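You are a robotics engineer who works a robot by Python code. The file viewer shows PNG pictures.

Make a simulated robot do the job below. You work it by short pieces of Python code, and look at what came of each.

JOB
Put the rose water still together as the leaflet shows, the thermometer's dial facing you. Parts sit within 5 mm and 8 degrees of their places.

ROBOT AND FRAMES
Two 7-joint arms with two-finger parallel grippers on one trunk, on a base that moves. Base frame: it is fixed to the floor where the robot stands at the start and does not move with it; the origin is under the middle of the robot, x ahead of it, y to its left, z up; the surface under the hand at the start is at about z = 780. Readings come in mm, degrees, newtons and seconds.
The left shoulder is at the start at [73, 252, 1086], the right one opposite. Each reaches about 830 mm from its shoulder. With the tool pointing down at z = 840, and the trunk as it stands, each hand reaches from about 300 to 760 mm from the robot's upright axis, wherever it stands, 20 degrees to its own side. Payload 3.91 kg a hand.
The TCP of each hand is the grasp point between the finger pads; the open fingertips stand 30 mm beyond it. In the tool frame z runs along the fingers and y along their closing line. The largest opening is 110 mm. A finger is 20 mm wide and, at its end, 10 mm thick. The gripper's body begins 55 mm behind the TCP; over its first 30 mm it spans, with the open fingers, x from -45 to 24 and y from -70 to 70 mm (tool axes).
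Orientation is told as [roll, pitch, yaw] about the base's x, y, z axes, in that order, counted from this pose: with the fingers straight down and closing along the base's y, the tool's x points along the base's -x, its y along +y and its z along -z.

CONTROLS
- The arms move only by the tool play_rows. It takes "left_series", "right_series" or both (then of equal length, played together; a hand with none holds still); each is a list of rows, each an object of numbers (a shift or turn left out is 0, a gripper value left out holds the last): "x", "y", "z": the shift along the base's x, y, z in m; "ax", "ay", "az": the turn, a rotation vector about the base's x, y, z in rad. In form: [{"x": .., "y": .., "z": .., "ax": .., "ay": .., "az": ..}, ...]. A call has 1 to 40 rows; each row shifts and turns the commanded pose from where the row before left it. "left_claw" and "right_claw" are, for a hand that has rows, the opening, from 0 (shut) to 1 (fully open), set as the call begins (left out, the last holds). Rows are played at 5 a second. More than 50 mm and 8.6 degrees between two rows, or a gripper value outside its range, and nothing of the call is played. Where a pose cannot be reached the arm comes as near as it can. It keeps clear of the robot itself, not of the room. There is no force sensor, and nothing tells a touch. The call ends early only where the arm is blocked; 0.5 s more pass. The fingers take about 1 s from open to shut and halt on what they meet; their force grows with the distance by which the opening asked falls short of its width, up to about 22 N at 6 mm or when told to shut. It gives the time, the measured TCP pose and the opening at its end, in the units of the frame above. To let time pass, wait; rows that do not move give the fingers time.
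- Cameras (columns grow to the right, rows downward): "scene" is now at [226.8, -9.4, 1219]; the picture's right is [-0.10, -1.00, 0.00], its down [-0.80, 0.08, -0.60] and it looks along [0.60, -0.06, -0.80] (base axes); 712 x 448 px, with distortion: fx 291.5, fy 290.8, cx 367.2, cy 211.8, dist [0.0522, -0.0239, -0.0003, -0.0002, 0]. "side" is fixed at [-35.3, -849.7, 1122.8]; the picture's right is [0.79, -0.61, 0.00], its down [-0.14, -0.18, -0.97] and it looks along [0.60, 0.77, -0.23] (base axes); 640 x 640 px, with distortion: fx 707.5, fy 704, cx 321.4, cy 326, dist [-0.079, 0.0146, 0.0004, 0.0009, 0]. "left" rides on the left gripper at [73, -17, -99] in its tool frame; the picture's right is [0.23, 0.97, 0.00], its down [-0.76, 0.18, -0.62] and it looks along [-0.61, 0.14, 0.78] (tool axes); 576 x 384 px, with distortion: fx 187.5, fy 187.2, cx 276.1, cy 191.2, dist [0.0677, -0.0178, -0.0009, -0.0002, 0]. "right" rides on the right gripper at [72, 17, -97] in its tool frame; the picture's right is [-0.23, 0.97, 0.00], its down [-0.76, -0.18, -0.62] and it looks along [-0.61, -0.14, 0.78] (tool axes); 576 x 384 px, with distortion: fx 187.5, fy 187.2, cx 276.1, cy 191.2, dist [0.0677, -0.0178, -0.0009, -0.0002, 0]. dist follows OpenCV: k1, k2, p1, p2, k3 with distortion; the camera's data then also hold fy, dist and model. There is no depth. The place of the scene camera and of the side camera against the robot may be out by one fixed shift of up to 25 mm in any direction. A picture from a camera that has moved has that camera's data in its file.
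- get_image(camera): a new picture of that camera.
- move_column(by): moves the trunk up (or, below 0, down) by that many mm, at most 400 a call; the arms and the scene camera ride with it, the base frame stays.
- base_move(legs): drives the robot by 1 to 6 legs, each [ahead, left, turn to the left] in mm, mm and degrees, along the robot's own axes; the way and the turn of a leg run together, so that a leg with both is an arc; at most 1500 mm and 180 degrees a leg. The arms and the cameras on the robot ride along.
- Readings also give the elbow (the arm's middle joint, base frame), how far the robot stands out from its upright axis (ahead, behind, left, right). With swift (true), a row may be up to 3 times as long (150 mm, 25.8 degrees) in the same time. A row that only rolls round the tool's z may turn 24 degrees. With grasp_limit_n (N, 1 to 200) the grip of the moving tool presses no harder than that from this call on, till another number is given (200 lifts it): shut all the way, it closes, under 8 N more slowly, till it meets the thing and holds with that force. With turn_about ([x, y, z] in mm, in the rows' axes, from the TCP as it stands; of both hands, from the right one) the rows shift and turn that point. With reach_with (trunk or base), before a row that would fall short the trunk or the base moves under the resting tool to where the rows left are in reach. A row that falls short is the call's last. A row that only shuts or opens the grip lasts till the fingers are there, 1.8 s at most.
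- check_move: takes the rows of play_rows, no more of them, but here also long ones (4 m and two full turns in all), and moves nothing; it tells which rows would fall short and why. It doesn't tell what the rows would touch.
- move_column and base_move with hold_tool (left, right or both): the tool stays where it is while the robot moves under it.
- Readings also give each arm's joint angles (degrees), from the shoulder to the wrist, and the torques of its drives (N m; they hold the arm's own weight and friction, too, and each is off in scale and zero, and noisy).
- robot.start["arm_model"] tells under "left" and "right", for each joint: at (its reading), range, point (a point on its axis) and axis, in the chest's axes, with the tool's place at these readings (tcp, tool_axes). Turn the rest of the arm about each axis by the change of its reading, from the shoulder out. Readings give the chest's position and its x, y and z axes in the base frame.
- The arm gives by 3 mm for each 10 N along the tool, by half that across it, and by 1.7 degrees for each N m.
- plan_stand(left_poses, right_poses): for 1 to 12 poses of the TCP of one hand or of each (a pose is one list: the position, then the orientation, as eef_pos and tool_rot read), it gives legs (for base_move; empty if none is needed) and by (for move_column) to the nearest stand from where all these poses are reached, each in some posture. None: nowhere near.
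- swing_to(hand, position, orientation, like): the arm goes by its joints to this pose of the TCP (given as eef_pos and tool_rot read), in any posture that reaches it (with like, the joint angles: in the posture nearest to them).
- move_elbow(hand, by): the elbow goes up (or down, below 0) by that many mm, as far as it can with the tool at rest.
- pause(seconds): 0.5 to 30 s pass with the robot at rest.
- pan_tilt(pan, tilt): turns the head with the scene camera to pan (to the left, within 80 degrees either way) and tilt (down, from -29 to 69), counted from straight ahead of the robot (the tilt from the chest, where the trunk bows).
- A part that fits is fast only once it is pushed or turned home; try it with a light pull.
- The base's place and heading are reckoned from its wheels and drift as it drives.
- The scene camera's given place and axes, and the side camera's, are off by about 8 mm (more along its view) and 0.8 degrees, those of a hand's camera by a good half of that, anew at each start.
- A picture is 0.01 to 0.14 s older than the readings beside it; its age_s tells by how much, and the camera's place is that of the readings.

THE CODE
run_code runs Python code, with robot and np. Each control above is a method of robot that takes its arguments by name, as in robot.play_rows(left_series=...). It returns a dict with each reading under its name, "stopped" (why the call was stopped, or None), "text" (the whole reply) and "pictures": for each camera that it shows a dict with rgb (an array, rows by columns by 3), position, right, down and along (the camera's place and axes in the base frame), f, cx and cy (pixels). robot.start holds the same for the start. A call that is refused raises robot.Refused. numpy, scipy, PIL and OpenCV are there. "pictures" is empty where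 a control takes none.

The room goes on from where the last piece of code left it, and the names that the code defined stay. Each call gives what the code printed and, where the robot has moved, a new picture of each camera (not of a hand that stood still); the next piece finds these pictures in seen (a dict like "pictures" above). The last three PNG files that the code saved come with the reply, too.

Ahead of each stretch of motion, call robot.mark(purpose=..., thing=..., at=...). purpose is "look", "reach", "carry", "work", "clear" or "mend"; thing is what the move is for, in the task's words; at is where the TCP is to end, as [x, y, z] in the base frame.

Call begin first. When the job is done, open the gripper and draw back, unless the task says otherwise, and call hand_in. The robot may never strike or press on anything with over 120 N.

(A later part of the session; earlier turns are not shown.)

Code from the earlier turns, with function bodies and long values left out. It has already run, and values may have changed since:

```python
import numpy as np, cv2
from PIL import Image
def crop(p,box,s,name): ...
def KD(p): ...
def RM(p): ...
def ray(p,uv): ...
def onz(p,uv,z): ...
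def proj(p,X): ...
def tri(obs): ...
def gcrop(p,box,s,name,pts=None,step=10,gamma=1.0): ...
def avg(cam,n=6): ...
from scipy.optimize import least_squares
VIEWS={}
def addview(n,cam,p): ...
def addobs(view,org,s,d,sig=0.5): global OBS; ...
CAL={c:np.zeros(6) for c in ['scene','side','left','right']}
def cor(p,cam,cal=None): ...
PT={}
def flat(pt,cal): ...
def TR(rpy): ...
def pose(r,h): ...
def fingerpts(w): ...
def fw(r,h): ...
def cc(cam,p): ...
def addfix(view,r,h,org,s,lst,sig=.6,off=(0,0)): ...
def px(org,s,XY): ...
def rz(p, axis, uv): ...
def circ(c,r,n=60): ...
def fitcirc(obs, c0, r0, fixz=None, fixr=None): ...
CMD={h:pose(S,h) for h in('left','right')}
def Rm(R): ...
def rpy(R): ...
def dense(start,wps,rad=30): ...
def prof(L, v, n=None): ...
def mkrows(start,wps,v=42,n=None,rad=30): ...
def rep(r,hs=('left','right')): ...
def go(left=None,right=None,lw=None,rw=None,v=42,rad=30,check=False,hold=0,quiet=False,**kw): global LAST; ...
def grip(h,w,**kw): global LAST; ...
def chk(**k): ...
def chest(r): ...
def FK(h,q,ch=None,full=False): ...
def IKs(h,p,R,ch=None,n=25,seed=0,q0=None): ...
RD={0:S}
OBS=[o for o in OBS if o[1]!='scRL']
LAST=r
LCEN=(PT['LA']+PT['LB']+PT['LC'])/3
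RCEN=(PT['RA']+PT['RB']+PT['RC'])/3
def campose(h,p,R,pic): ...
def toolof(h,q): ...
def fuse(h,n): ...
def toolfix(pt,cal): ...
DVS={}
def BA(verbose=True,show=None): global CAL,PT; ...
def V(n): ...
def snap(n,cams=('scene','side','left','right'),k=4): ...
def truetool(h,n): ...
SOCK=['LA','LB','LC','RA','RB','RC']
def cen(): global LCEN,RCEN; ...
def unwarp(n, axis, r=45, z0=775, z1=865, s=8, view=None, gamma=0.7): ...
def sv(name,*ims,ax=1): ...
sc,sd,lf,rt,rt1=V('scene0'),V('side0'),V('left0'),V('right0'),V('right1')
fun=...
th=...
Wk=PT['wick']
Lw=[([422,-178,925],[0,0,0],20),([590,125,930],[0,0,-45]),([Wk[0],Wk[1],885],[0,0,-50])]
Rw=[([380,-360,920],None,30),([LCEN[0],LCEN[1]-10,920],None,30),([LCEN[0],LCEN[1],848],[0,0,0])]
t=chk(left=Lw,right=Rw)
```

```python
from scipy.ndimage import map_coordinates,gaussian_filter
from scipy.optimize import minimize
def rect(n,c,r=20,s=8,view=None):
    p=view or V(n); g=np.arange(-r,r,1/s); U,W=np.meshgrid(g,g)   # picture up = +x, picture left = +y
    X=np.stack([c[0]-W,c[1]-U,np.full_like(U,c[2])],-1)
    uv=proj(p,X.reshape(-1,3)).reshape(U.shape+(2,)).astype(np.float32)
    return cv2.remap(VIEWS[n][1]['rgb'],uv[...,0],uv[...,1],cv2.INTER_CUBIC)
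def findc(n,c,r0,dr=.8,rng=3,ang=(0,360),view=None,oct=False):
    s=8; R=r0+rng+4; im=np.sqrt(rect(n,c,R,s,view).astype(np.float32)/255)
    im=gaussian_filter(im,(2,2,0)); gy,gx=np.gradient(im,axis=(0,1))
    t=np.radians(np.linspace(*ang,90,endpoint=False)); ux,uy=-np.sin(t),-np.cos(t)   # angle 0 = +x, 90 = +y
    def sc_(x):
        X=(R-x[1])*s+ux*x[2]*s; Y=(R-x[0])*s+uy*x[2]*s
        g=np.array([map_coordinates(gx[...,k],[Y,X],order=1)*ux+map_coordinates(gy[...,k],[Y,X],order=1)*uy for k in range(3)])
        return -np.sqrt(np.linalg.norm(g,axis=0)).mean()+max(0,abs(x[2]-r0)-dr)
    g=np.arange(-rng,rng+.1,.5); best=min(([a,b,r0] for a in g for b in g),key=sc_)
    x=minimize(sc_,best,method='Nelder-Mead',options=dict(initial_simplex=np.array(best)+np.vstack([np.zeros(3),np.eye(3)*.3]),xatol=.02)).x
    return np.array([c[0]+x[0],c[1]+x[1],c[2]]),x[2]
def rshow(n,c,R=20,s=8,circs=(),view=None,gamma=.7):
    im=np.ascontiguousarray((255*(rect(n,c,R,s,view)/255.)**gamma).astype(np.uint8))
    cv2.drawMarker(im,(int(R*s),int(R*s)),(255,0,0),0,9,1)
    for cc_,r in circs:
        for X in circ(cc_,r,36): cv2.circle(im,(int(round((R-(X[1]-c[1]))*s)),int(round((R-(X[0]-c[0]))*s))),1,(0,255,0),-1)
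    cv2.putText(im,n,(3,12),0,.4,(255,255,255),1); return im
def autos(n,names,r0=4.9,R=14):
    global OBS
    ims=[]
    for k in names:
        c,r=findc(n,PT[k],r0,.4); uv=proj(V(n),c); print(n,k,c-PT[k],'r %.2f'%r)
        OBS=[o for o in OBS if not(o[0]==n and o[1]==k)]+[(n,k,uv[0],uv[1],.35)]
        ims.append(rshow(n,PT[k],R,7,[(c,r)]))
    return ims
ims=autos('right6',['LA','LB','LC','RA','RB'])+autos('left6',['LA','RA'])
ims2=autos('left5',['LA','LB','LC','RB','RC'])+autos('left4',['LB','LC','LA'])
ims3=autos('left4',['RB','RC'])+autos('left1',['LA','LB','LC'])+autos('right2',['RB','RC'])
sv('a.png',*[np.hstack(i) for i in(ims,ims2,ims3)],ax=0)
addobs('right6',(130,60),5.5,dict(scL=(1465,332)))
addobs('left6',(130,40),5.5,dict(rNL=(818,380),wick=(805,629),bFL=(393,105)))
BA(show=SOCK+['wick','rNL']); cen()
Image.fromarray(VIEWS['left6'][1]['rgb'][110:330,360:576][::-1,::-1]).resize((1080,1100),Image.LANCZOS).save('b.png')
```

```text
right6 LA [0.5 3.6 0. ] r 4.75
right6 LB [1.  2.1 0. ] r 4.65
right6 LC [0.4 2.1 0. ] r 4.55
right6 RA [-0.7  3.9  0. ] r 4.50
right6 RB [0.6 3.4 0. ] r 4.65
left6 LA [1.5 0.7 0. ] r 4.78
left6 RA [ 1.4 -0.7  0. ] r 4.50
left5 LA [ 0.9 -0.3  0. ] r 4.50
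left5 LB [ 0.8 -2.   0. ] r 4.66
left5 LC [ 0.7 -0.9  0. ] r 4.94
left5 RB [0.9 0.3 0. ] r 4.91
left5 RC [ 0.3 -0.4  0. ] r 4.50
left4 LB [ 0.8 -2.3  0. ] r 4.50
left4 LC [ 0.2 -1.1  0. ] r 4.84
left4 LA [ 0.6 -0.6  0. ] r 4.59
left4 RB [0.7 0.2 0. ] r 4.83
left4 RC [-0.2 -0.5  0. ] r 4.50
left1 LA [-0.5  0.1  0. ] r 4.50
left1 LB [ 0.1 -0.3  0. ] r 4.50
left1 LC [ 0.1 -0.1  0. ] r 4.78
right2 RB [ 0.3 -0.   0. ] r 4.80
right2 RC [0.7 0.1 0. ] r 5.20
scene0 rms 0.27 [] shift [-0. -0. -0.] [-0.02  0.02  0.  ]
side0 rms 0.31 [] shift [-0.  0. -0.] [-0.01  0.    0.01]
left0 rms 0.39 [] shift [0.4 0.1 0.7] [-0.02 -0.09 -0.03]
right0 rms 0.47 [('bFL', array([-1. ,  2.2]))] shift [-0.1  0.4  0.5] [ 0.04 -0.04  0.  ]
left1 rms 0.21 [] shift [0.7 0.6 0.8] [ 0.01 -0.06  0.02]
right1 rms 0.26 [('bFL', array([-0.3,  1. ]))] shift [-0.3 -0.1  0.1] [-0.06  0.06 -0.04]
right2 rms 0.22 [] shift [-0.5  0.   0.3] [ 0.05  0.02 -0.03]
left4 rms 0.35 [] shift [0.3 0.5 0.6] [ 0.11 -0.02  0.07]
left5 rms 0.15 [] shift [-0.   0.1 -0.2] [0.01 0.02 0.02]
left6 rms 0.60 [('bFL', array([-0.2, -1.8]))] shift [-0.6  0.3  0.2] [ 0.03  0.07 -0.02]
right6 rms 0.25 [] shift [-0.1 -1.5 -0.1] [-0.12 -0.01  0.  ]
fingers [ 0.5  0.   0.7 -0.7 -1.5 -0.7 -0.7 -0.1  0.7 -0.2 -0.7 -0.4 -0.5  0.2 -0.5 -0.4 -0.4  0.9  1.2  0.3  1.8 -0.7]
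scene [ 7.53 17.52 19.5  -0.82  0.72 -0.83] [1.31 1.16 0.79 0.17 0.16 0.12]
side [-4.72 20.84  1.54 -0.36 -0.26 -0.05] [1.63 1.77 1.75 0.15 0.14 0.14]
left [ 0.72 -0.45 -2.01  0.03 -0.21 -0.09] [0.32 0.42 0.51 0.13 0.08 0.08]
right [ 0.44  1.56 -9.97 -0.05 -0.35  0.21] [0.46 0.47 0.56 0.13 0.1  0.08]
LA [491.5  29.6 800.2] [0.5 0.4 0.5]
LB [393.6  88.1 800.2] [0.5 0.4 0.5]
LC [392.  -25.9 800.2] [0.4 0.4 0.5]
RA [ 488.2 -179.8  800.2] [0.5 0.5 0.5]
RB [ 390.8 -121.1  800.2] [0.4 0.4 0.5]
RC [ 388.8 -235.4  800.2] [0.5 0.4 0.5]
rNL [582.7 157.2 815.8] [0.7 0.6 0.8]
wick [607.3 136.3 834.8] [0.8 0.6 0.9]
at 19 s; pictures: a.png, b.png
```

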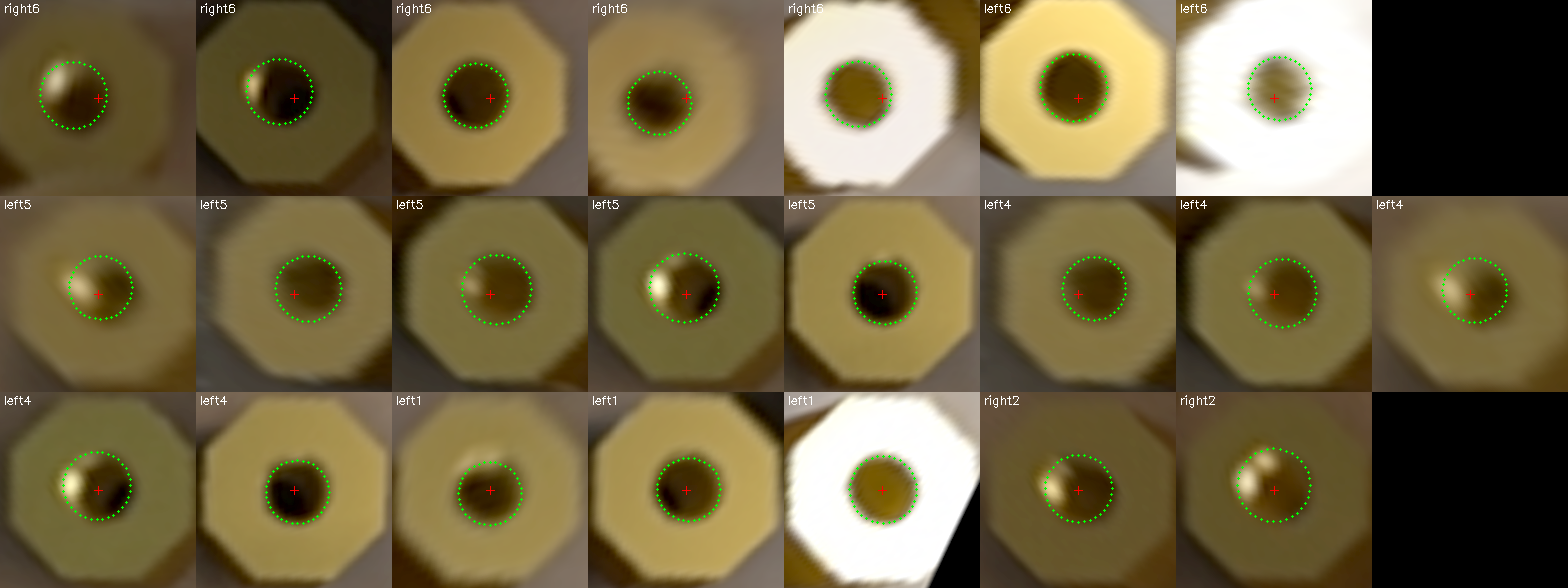

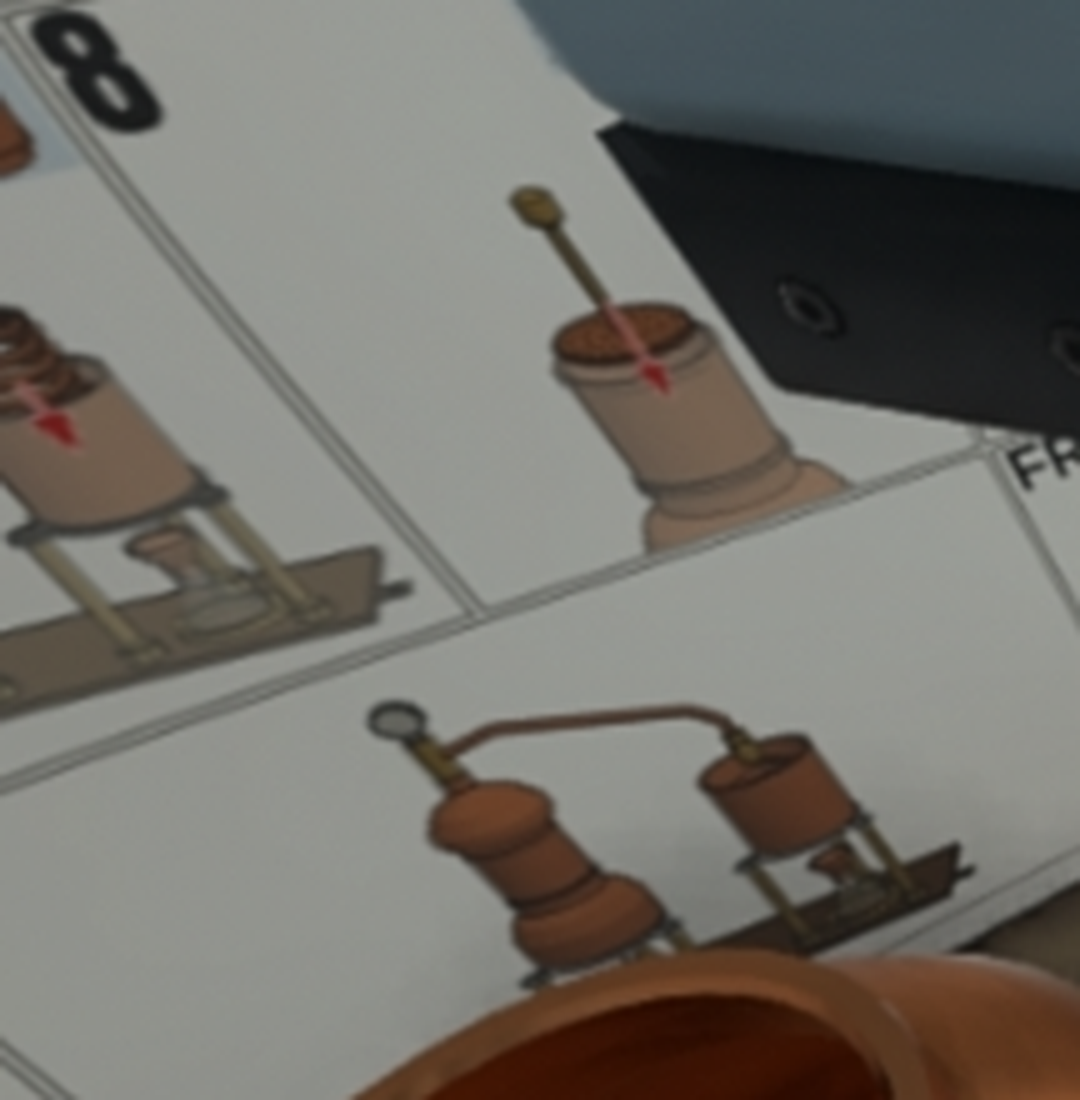

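```python
tt=truetool('right',6)[0]; print('tool',tt,'cmd',CMD['right'][0])
c1,r1=findc('right6',np.r_[tt[:2],tt[2]-2.3],4.3,.6); c2,r2=findc('right6',np.r_[tt[:2],tt[2]-18.5],28,.5); print(c1,r1,c2,r2,LCEN)
cw,rw_=findc('left6',np.r_[PT['wick'][:2],822.5],9.8,.7); print('wick',cw,rw_,truetool('left',6)[0],CMD['left'][0])
d=LCEN[:2]-(c1[:2]+c2[:2])/2; print(d)
assert np.abs(d).max()<3
pr=CMD['right'][0]+np.r_[d,0]
off=truetool('left',6)[0]-CMD['left'][0]
pl=np.r_[(cw[:2]+PT['wick'][:2])/2,847.5]-off*.6
robot.mark(purpose='carry',thing='burner',at=[float(pr[0]),float(pr[1]),829])
go(right=[(np.r_[pr[:2],842],None,2),(np.r_[pr[:2],828.3],)],left=[(pl,)],lw=30,v=12)
print(RD[6]['right_joint torques'],LAST['right_joint torques'])
```

```text
tool [424.4  30.  847.9] cmd [425.1  30.3 848. ]
[424.6  31.3 845.6] 4.095861763484102 [427.   30.6 829.4] 28.164398038417378 [425.7  30.6 800.2]
wick [608.  136.3 822.5] 10.159095764617538 [605.7 137.2 886. ] [606.8 136.7 885. ]
[-0.1 -0.4]
left pos [606.  137.3 848.8] rot [  0.2  -0.2 -49.9] w 29.5 | err [-2.3  1.3  1.9] [-0.  -0.3  0.1] | q [ 98.  18. -87.  62.  78. -82.  -6.]
right pos [424.9  30.9 831.6] rot [-0.1 -0.2  0. ] w 55.8 | err [-0.1  1.   3.3] [-0.1 -0.2 -0. ] | q [ 88.   8. -86.  92.  64. -91.  82.]
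[22.51, -1.39, 10.28, 3.29, 0.0, -0.04, 0.04] [18.88, -1.74, 7.77, 2.68, 0.01, 0.21, 0.09]
at 21 s; pictures: scene, right, left, side
```

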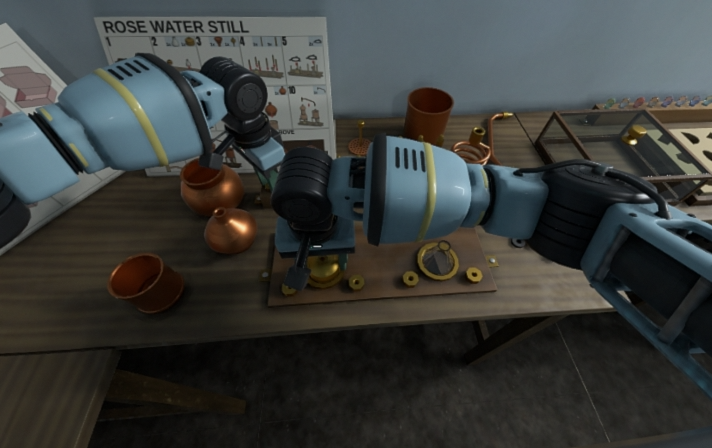

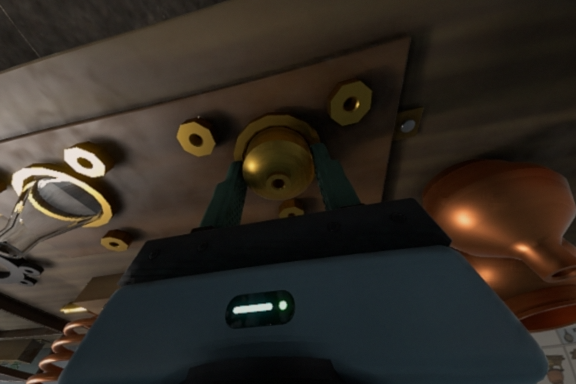

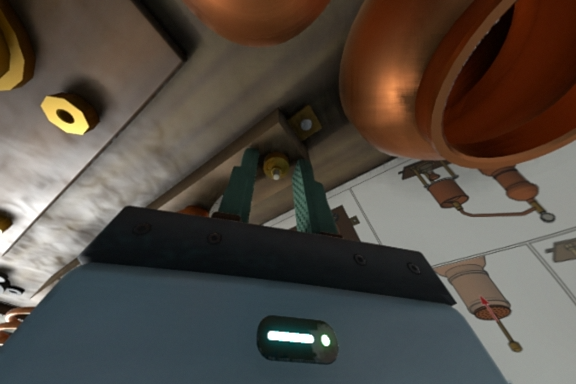

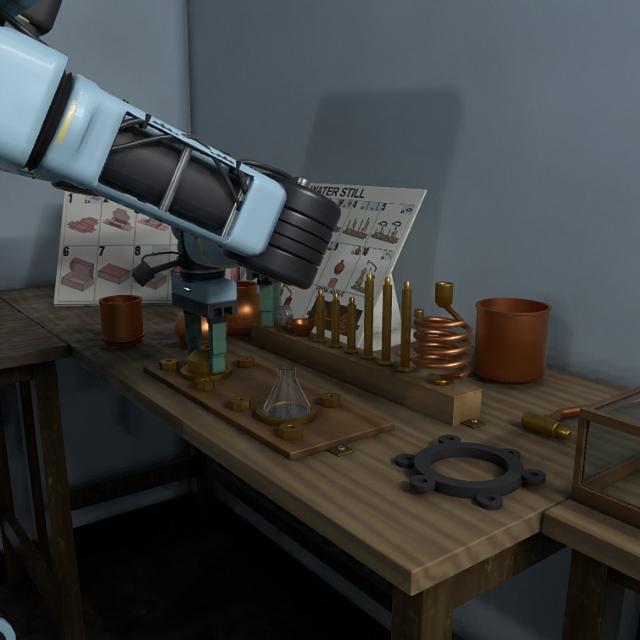

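```python
snap(7)
def pnp(n,names,r0=4.7,show=None):
    # refine one view's pose on known socket holes
    cam,p=VIEWS[n]; uv=[];X=[];ims=[]
    for k in names:
        c,r=findc(n,PT[k],r0,.4); uv.append(proj(V(n),c)); X.append(PT[k]); ims.append(rshow(n,PT[k],14,7,[(c,r)]))
    uv=np.array(uv);X=np.array(X)
    s=least_squares(lambda d:np.r_[(proj(cor(p,cam,{cam:CAL[cam]+d}),X)-uv).ravel()/.35,d/np.array([.9,.9,.9,.1,.1,.1])],np.zeros(6),loss='soft_l1')
    DVS[n]=s.x; print(n,'shift',s.x[:3]@RM(p),'res',np.abs(s.fun[:-6]*.35).max().round(2))
    if show: sv(show,*ims)
    return uv
pnp('right7',['LA','LB','LC','RA','RB']); print(truetool('right',7)[0])
pnp('right3',['RB','RC']); print('at pick',truetool('right',3)[0])
pnp('left7',['LA']); print(truetool('left',7)[0])
sd=V('side0')
sv('a.png',unwarp('side0',PT['burner'],40,765,835,9),unwarp('side7',LCEN,40,773,843,9,view=sd))
c,r=findc('left7',np.r_[PT['wick'][:2],822.5],10,.7); p,R=truetool('left',7); print('wick in tool',(c-p)@R,r)
sv('b.png',gcrop(VIEWS['left7'][1],(230,130,330,210),8,None,gamma=.7),gcrop(VIEWS['right7'][1],(220,105,335,205),7,None,gamma=.6))
```

```text
right7 shift [-0.5 -1.3  0.4] res 0.4
[425.   29.2 831.7]
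right3 shift [ 1.   2.2 -0.2] res 2.99
at pick [ 365.8 -349.8  821.2]
left7 shift [ 0.8 -0.7  0.6] res 0.08
[607.3 136.1 848.4]
wick in tool [-0.7  0.3 25.9] 10.338362506232686
at 21 s; pictures: a.png, b.png
```

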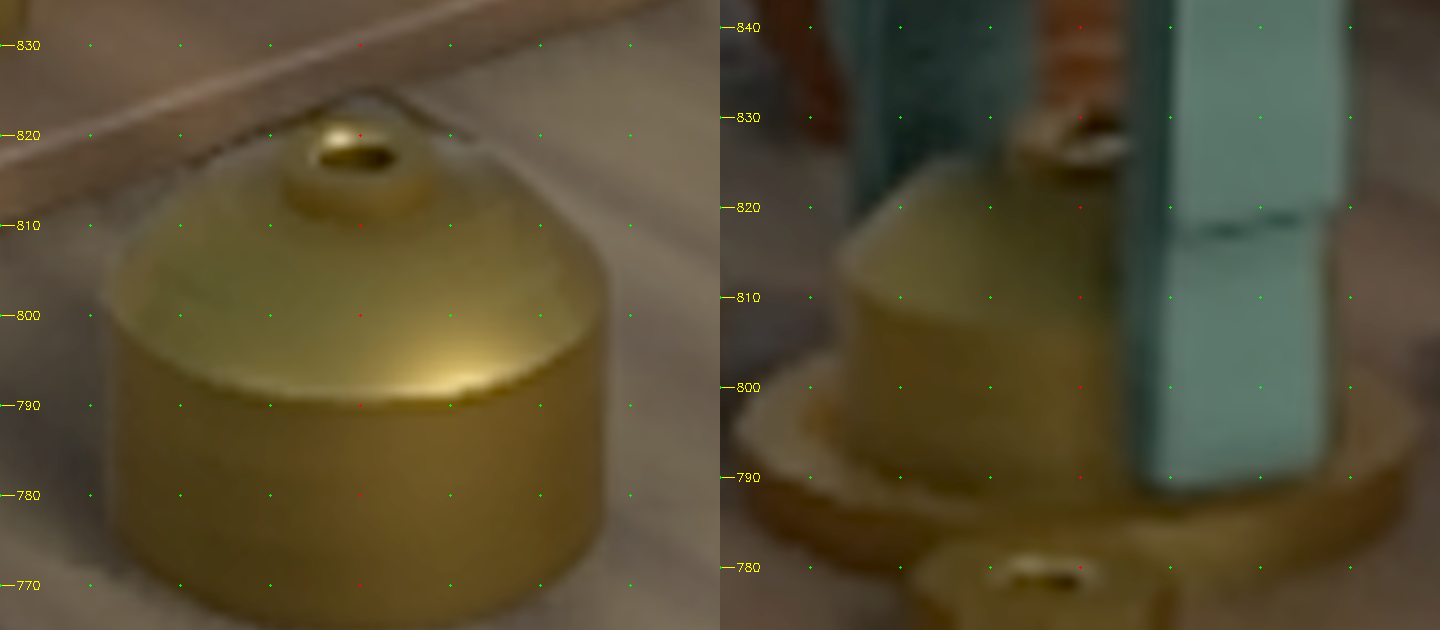

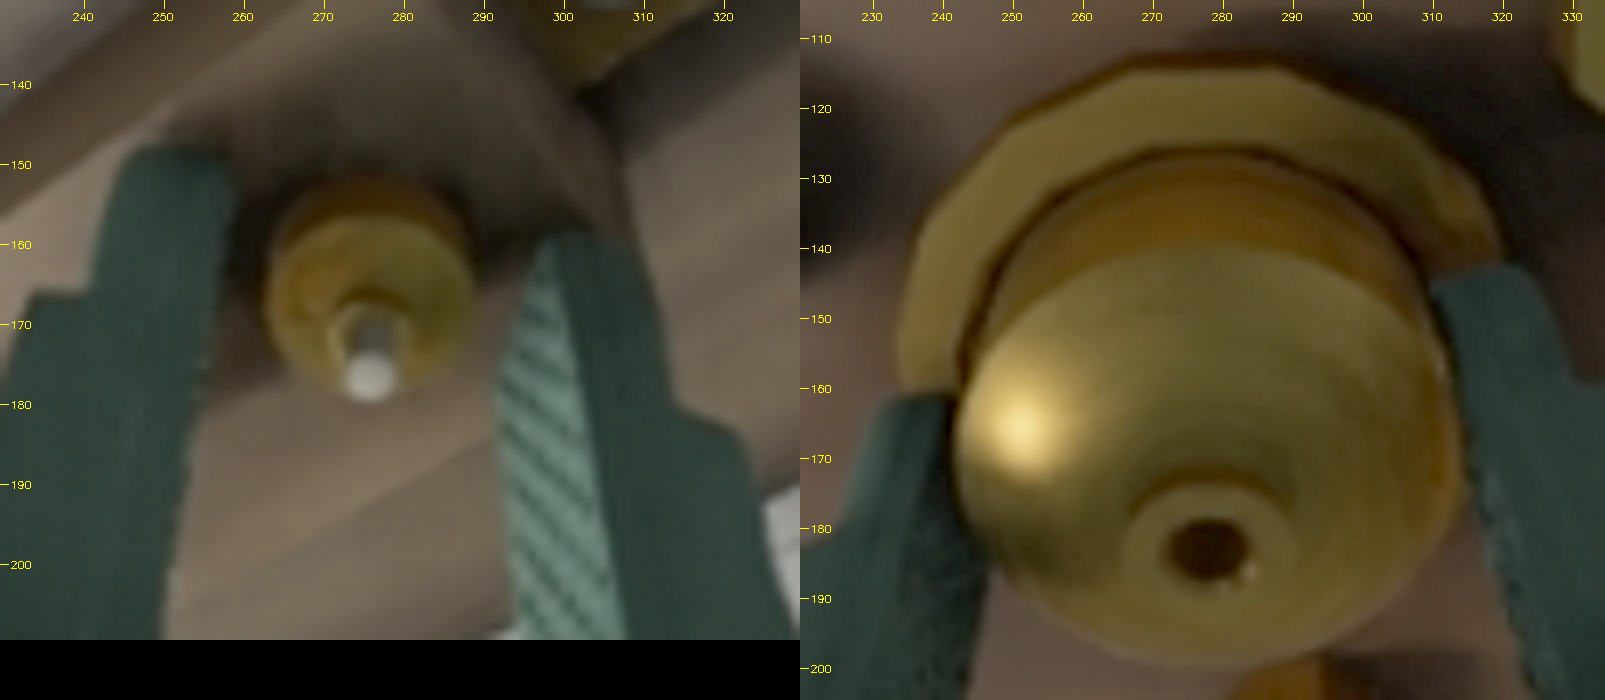

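```python
robot.mark(purpose='reach',thing='wick holder',at=[607,136,848])
go(left=[(CMD['left'][0],)],right=[(CMD['right'][0]+[0,0,3],)],lw=0,rw=68,hold=3,grasp_limit_n=200)
snap(8,('left',))
if 15<LAST['left_grip_width']<23:
    robot.mark(purpose='carry',thing='wick holder',at=[425,30,860])
    go(left=[(CMD['left'][0]+[0,0,48],)],right=[(CMD['right'][0]+[0,0,48],)],v=20)
    snap(9,('left','side','scene'))
    sv('a.png',gcrop(VIEWS['left8'][1],(230,130,330,210),8,None,gamma=.7),gcrop(VIEWS['left9'][1],(230,130,330,210),8,None,gamma=.7))
    sv('b.png',gcrop(VIEWS['side9'][1],(240,260,310,340),10,None,gamma=.7),gcrop(VIEWS['scene9'][1],(230,130,310,210),10,None,gamma=.7))
```

```text
left pos [608.8 135.5 848.2] rot [  0.   -0.3 -49.9] w 18.5 | err [ 0.5 -0.5  1.3] [-0.2 -0.2  0.1] | q [ 98.  18. -87.  62.  78. -82.  -5.]
right pos [425.1  30.7 831.3] rot [-0.1 -0.2  0. ] w 67.8 | err [0.1 0.8 0. ] [-0.1 -0.2 -0. ] | q [ 88.   8. -86.  92.  64. -91.  82.]
left pos [608.5 135.8 895.5] rot [  0.1   0.  -50. ] w 18.5 | err [ 0.2 -0.2  0.6] [ 0.1 -0.1  0. ] | q [103.  20. -87.  65.  81. -86.  -4.]
right pos [424.8  29.1 879.4] rot [-0.1 -0.2  0. ] w 67.8 | err [-0.2 -0.8  0.1] [-0.1 -0.2 -0. ] | q [ 92.   9. -83.  95.  69. -95.  84.]
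at 23 s; pictures: scene, right, left, side, a.png, b.png
```

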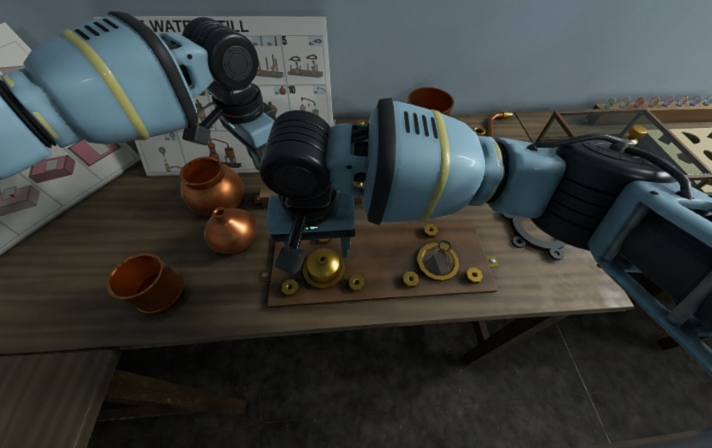

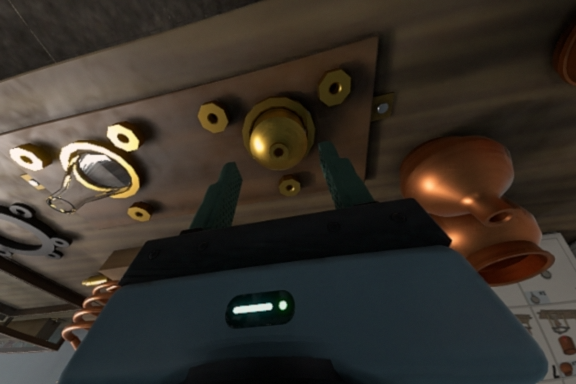

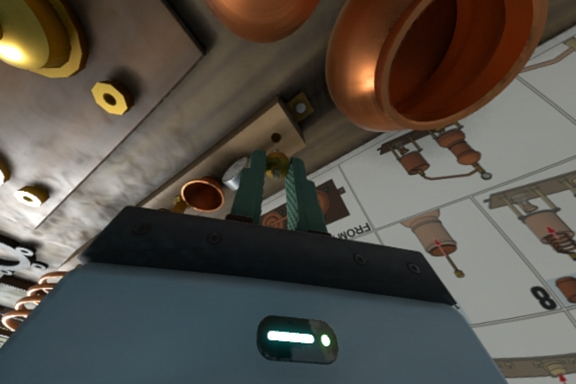

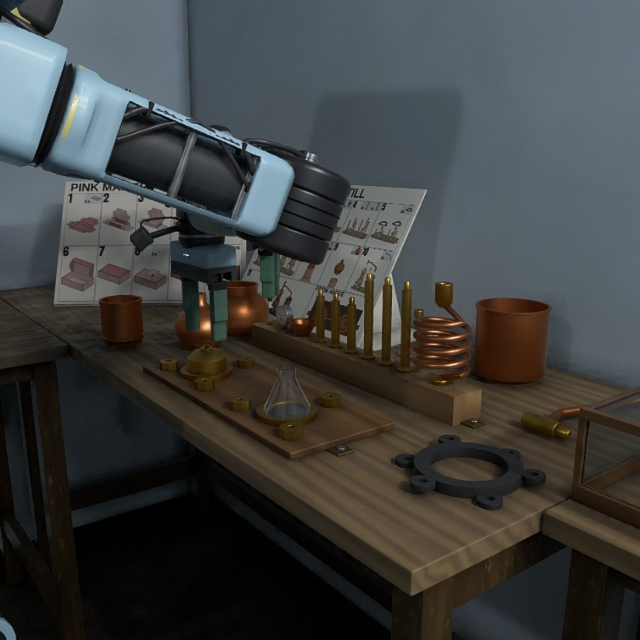

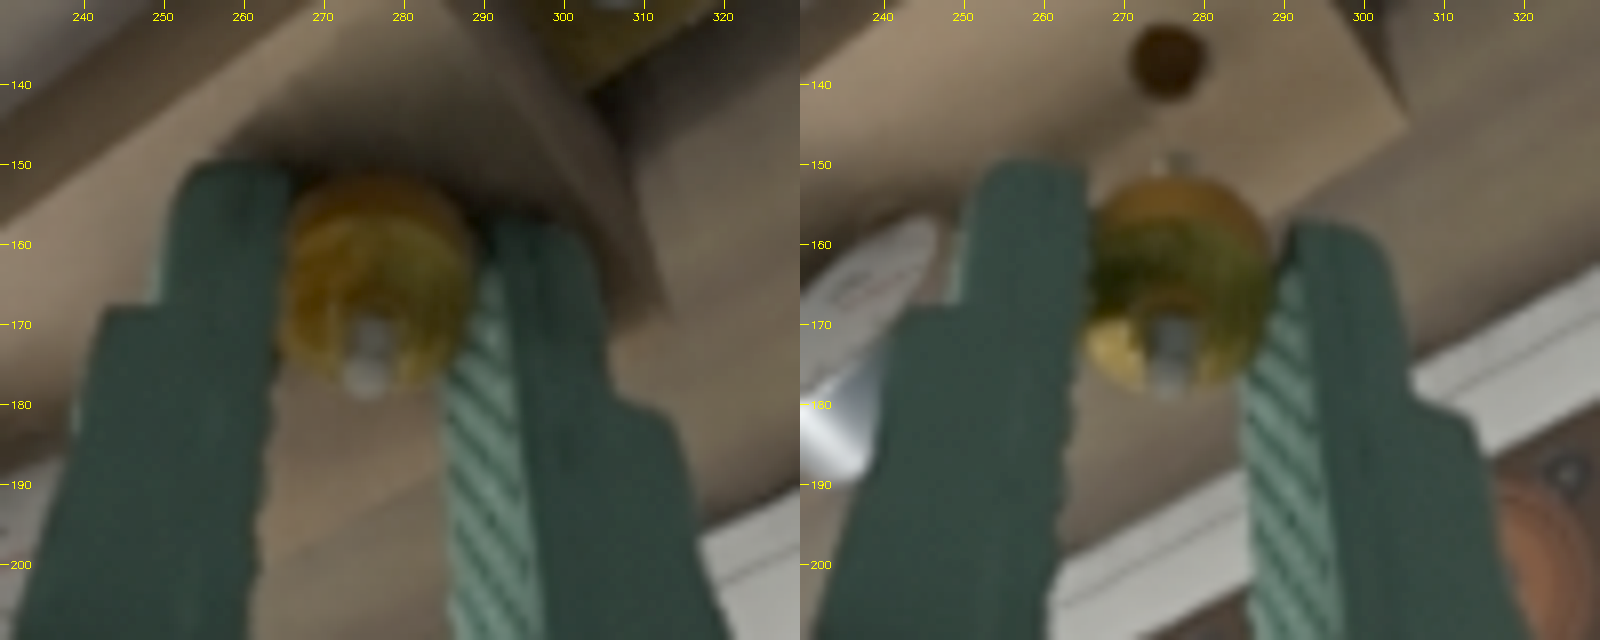

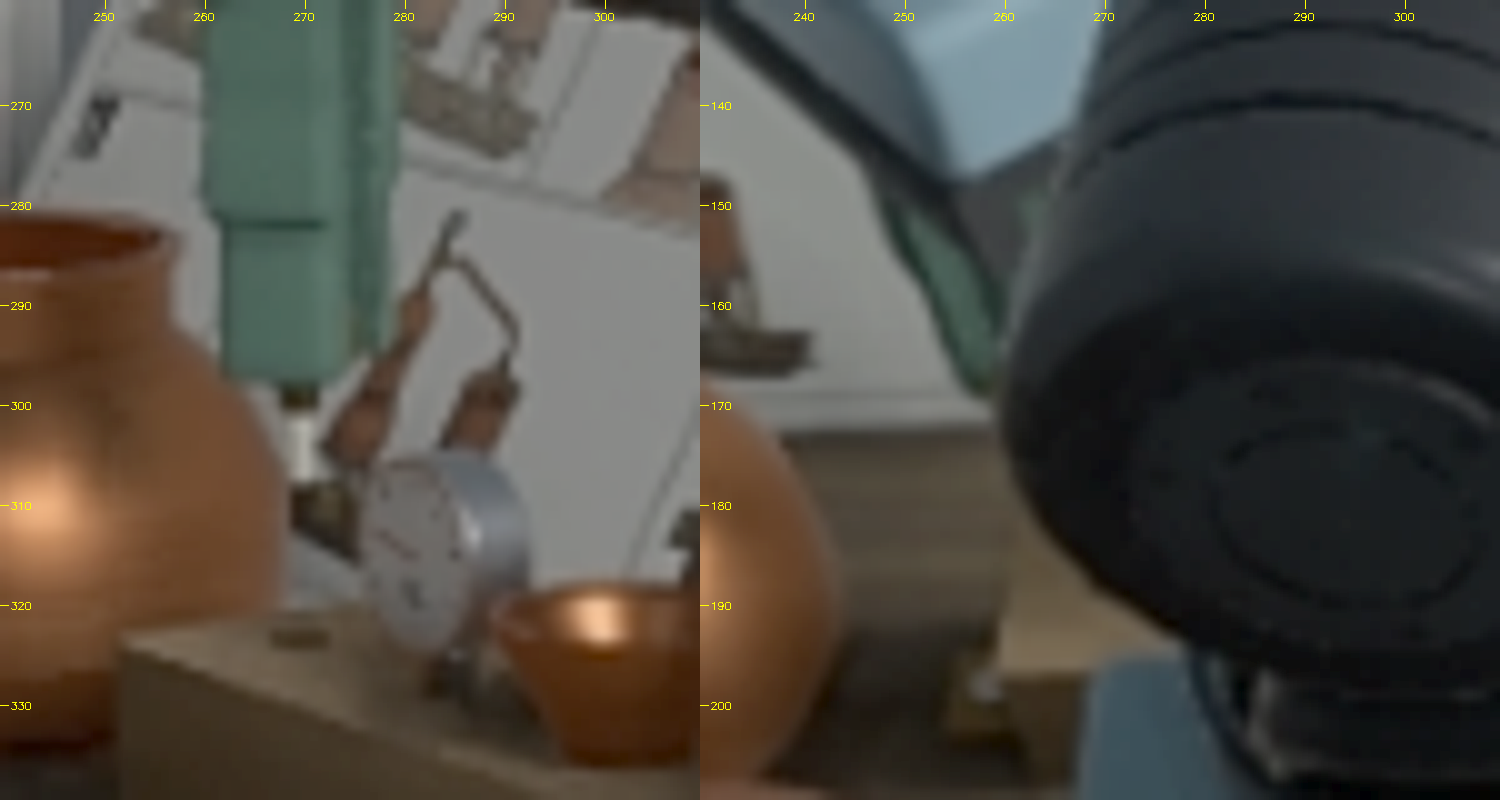

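```python
FU=fun[0][:3].copy()
Lw=[([590,165,945],None,25),([470,240,945],[0,0,-30])]
Rw=[([440,20,935],None,25),([600,36,938],[0,0,50],20),([FU[0],FU[1],895],[0,0,50])]
t=chk(left=Lw,right=Rw); print(t)
if 'every row' in t:
    robot.mark(purpose='reach',thing='funnel',at=[604,39,860])
    go(left=Lw,right=Rw,rw=54,v=36)
    snap(10)
    c,r=findc('right10',FU,21,.8); print(c,r,truetool('right',10)[0])
    gcrop(VIEWS['right10'][1],(130,40,430,230),5.5,'a.png',gamma=.7,pts=np.vstack([proj(V('right10'),np.array(list(PT.values()))),proj(V('right10'),circ(c,r))]))
```

```text
12 rows: every row is in reach
left pos [469.5 240.5 946.6] rot [  0.    0.1 -29.9] w 18.5 | err [-0.5  0.5  1.6] [0.  0.1 0.1] | q [103.  50. -83. 110.  84. -92.  29.]
right pos [604.2  38.1 895.2] rot [ 0.2  0.2 49.9] w 53.8 | err [ 0.5 -1.1  0.2] [-0.   0.3 -0.1] | q [102. -11. -81.  35.  74. -87.  -4.]
[604.4  39.9 840.3] 20.292791962937095 [604.6  38.2 894.2]
at 26 s; pictures: scene, right, left, side, a.png
```

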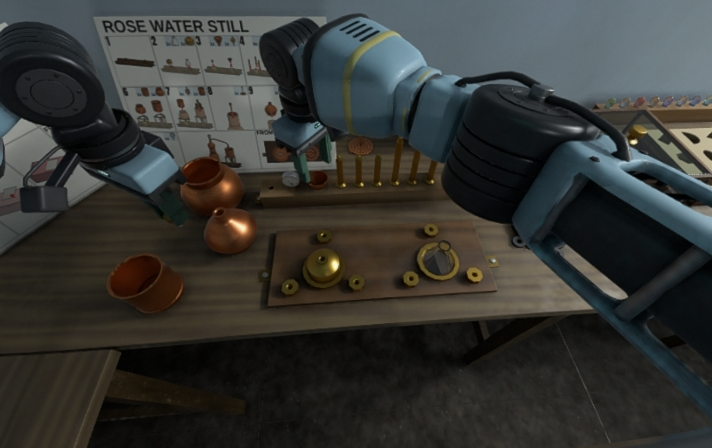

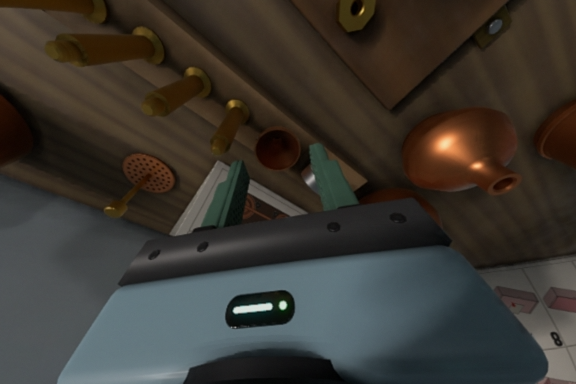

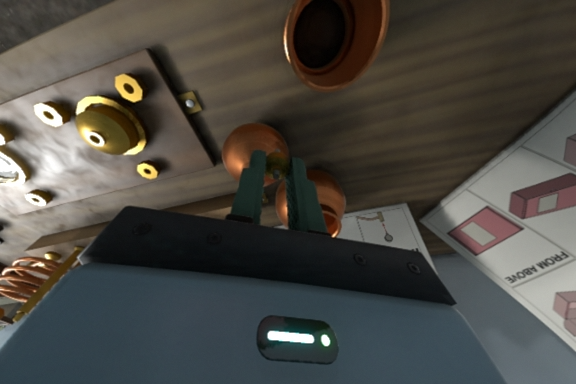

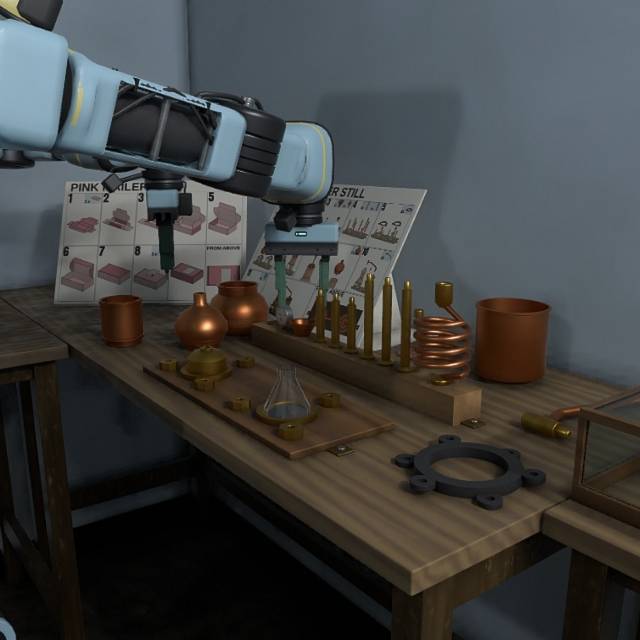

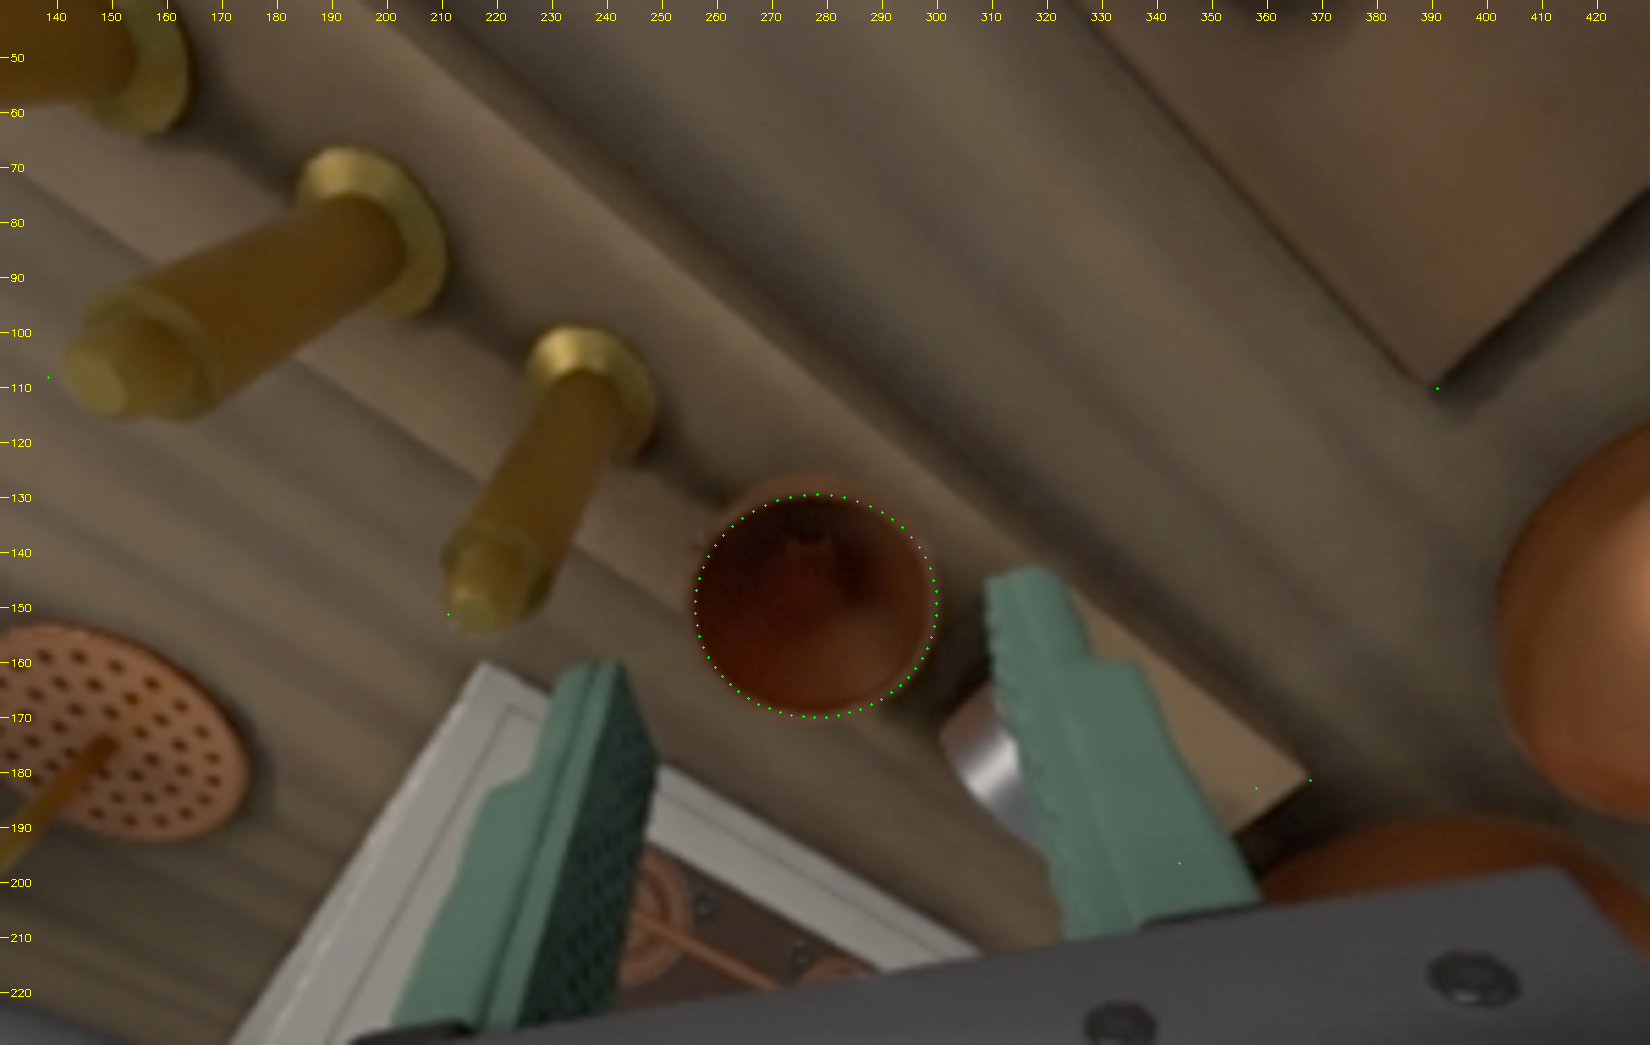

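```python
addobs('right10',(130,40),5.5,dict(s1=(475,608),s2=(98,378),bFL=(1432,384),rNL=(1308,779)),.6)
ims=autos('right10',['LA'])+autos('left10',['LA','LB','LC','RA'])
def resig(name,sig,views=None):
    global OBS
    OBS=[(o[0],o[1],o[2],o[3],sig) if o[1]==name and (views is None or o[0] in views) else o for o in OBS]
for k in ['s1','s2','s3','l1','l2','l3']: resig(k,1.5,['scene0','side0','right0','right1','left0'])
resig('bFL',1.2)
BA(False)
c,r=findc('right10',FU,20.5,.8); off=truetool('right',10)[0]-CMD['right'][0]; print(c,off,PT['s1'],PT['s2'])
p=np.r_[c[:2]-off[:2]*.7,860]
go(right=[(p,)],v=16)
r=grip('right',0,grasp_limit_n=15)
snap(11,('right',))
if 36<LAST['right_grip_width']<45:
    robot.mark(purpose='carry',thing='funnel',at=[422,-179,895])
    go(right=[(p+[0,0,55],)],v=20)
    snap(12,('right','side'))
    sv('a.png',gcrop(VIEWS['right11'][1],(225,125,335,215),7,None,gamma=.6),gcrop(VIEWS['right12'][1],(225,125,335,215),7,None,gamma=.6))
    sv('b.png',unwarp('side12',c,40,810,910,8,view=V('side0')))
```

```text
right10 LA [1.3 1.3 0. ] r 4.65
left10 LA [-1.5  0.5  0. ] r 4.50
left10 LB [-1.2  0.2  0. ] r 4.67
left10 LC [-1.7  0.4  0. ] r 4.50
left10 RA [-1.2  0.6  0. ] r 4.50
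[604.4  39.3 840.3] [ 0.4 -1.8  0.4] [603.2  -8.4 898.5] [602.7 -45.6 898.5]
right pos [605.3  40.1 860.5] rot [ 0.2  0.2 49.9] w 53.8 | err [ 1.2 -0.5  0.5] [-0.   0.3 -0.1] | q [ 99. -13. -82.  30.  73. -84.  -7.]
right pos [605.4  40.  860.3] rot [ 0.   0.1 49.7] w 42.4 | err [ 1.3 -0.6  0.3] [-0.1  0.1 -0.3] | q [ 99. -13. -82.  30.  73. -84.  -7.]
right pos [605.4  39.7 915.7] rot [ 0.   0.2 49.9] w 42.7 | err [ 1.3 -0.9  0.7] [-0.2  0.1 -0.1] | q [104. -10. -82.  37.  77. -89.  -3.]
at 30 s; pictures: scene, right, side, a.png, b.png
```

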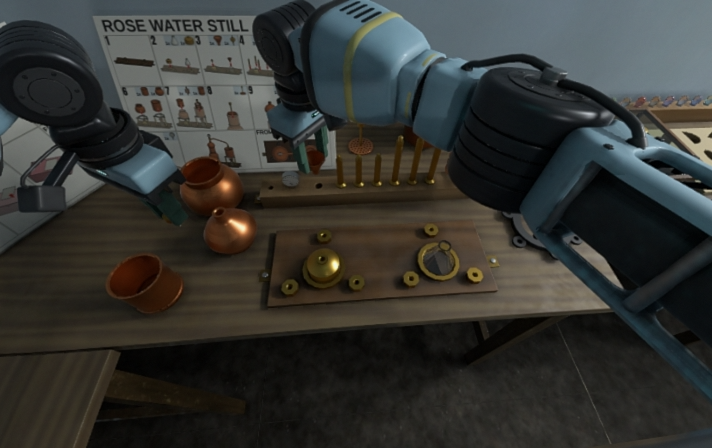

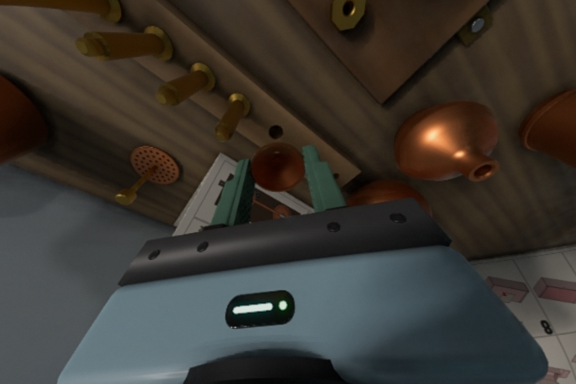

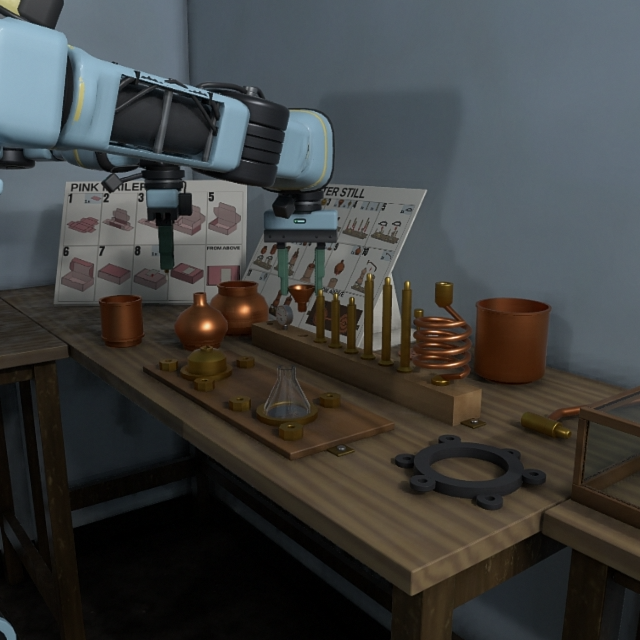

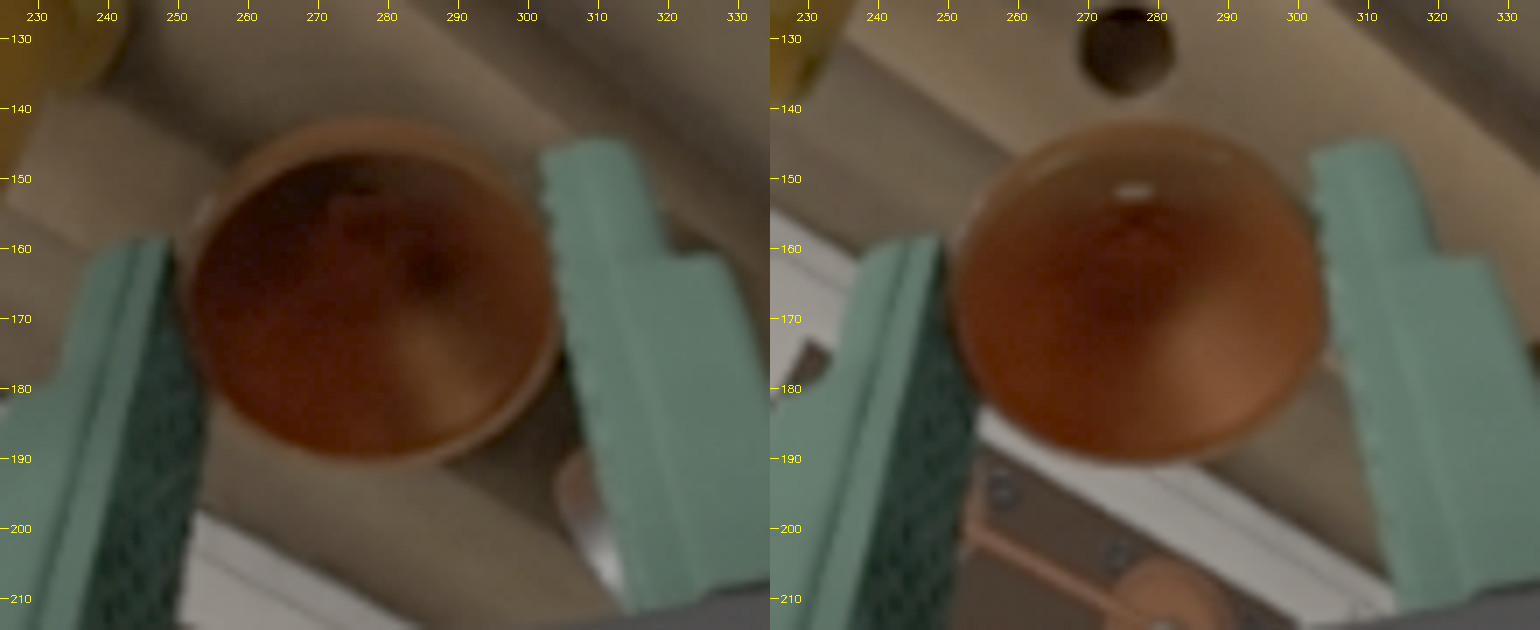

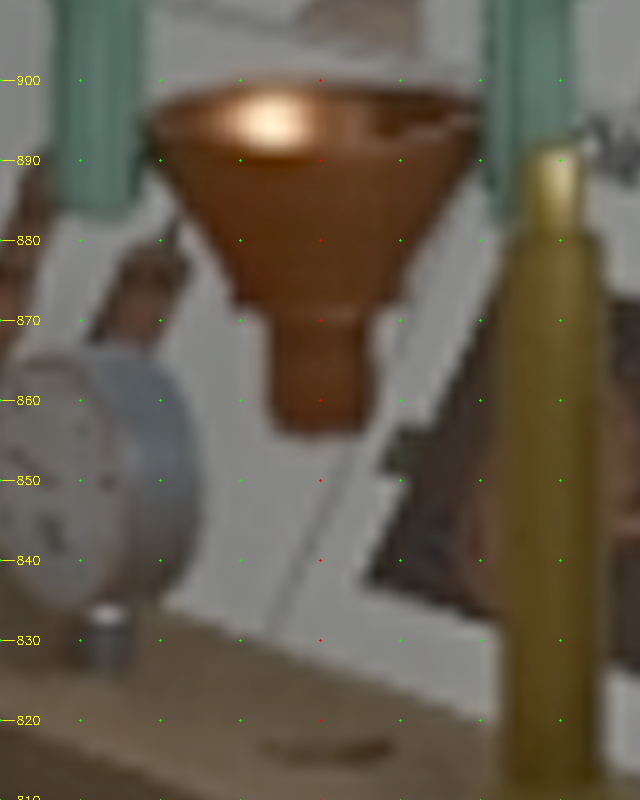

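```python
def go(left=None,right=None,lw=None,rw=None,v=40,rad=30,hold=0,quiet=False,lag={},verify=True,**kw):
    global LAST
    W={h:w for h,w in(('left',left),('right',right)) if w is not None}
    n=max(len(mkrows(CMD[h],W[h],v,None,rad)[0])+lag.get(h,0) for h in W)
    a={};end={}
    for h in W:
        rows,end[h]=mkrows(CMD[h],W[h],v,n-lag.get(h,0),rad); a[h+'_series']=[dict(x=0.)]*lag.get(h,0)+rows+[dict(x=0.)]*hold
    if verify and n>2:
        t=robot.check_move(**a)['text']
        if 'every row is in reach' not in t: raise RuntimeError(t)
    if lw is not None:a['left_claw']=min(1,lw/110)
    if rw is not None:a['right_claw']=min(1,rw/110)
    r=robot.play_rows(**a,**kw); LAST=r
    for h in W: CMD[h]=end[h]
    if not quiet or r['stopped']: rep(r,W)
    if r['stopped']: raise RuntimeError('stopped')
    return r
cen()
robot.mark(purpose='carry',thing='funnel and wick holder',at=[float(RCEN[0]),float(RCEN[1]),894])
go(right=[([600,40,938],None,15),([545,30,940],),([RCEN[0],RCEN[1],935],[0,0,40],15),([RCEN[0],RCEN[1],917],)],
   left=[([LCEN[0],LCEN[1]+5,935],None,30),([LCEN[0],LCEN[1],888],)],lag={'left':3},v=36)
snap(13)
pnp('left13',['LB','LC']); pnp('right13',['RB','RC'])
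for h in('left','right'): print(h,truetool(h,13)[0],CMD[h][0])
sd=V('side0')
sv('a.png',gcrop(VIEWS['left13'][1],(225,95,335,205),7,None,gamma=.7),gcrop(VIEWS['right13'][1],(225,95,335,205),7,None,gamma=.7))
sv('b.png',unwarp('side13',LCEN,35,800,880,10,view=sd),unwarp('side13',RCEN,35,825,905,10,view=sd))
```

```text
left pos [425.4  31.  888.6] rot [  0.   -0.1 -30. ] w 18.5 | err [-0.2  0.2  0.6] [-0.1 -0.1  0. ] | q [ 99.  19. -89. 104.  76. -90.  55.]
right pos [ 423.5 -178.9  916.5] rot [ 0.4  0.  40.2] w 42.2 | err [ 0.9 -0.3 -0.5] [0.3 0.3 0.2] | q [ 94.  44. -78. 118.  77. -94.  32.]
left13 shift [-0.1  0.4 -0. ] res 0.04
right13 shift [-0.2 -0.3 -0.5] res 0.21
left [425.   31.4 889.2] [425.6  30.8 888. ]
right [ 423.5 -179.2  916.6] [ 422.6 -178.6  917. ]
at 32 s; pictures: scene, right, left, side, a.png, b.png
```

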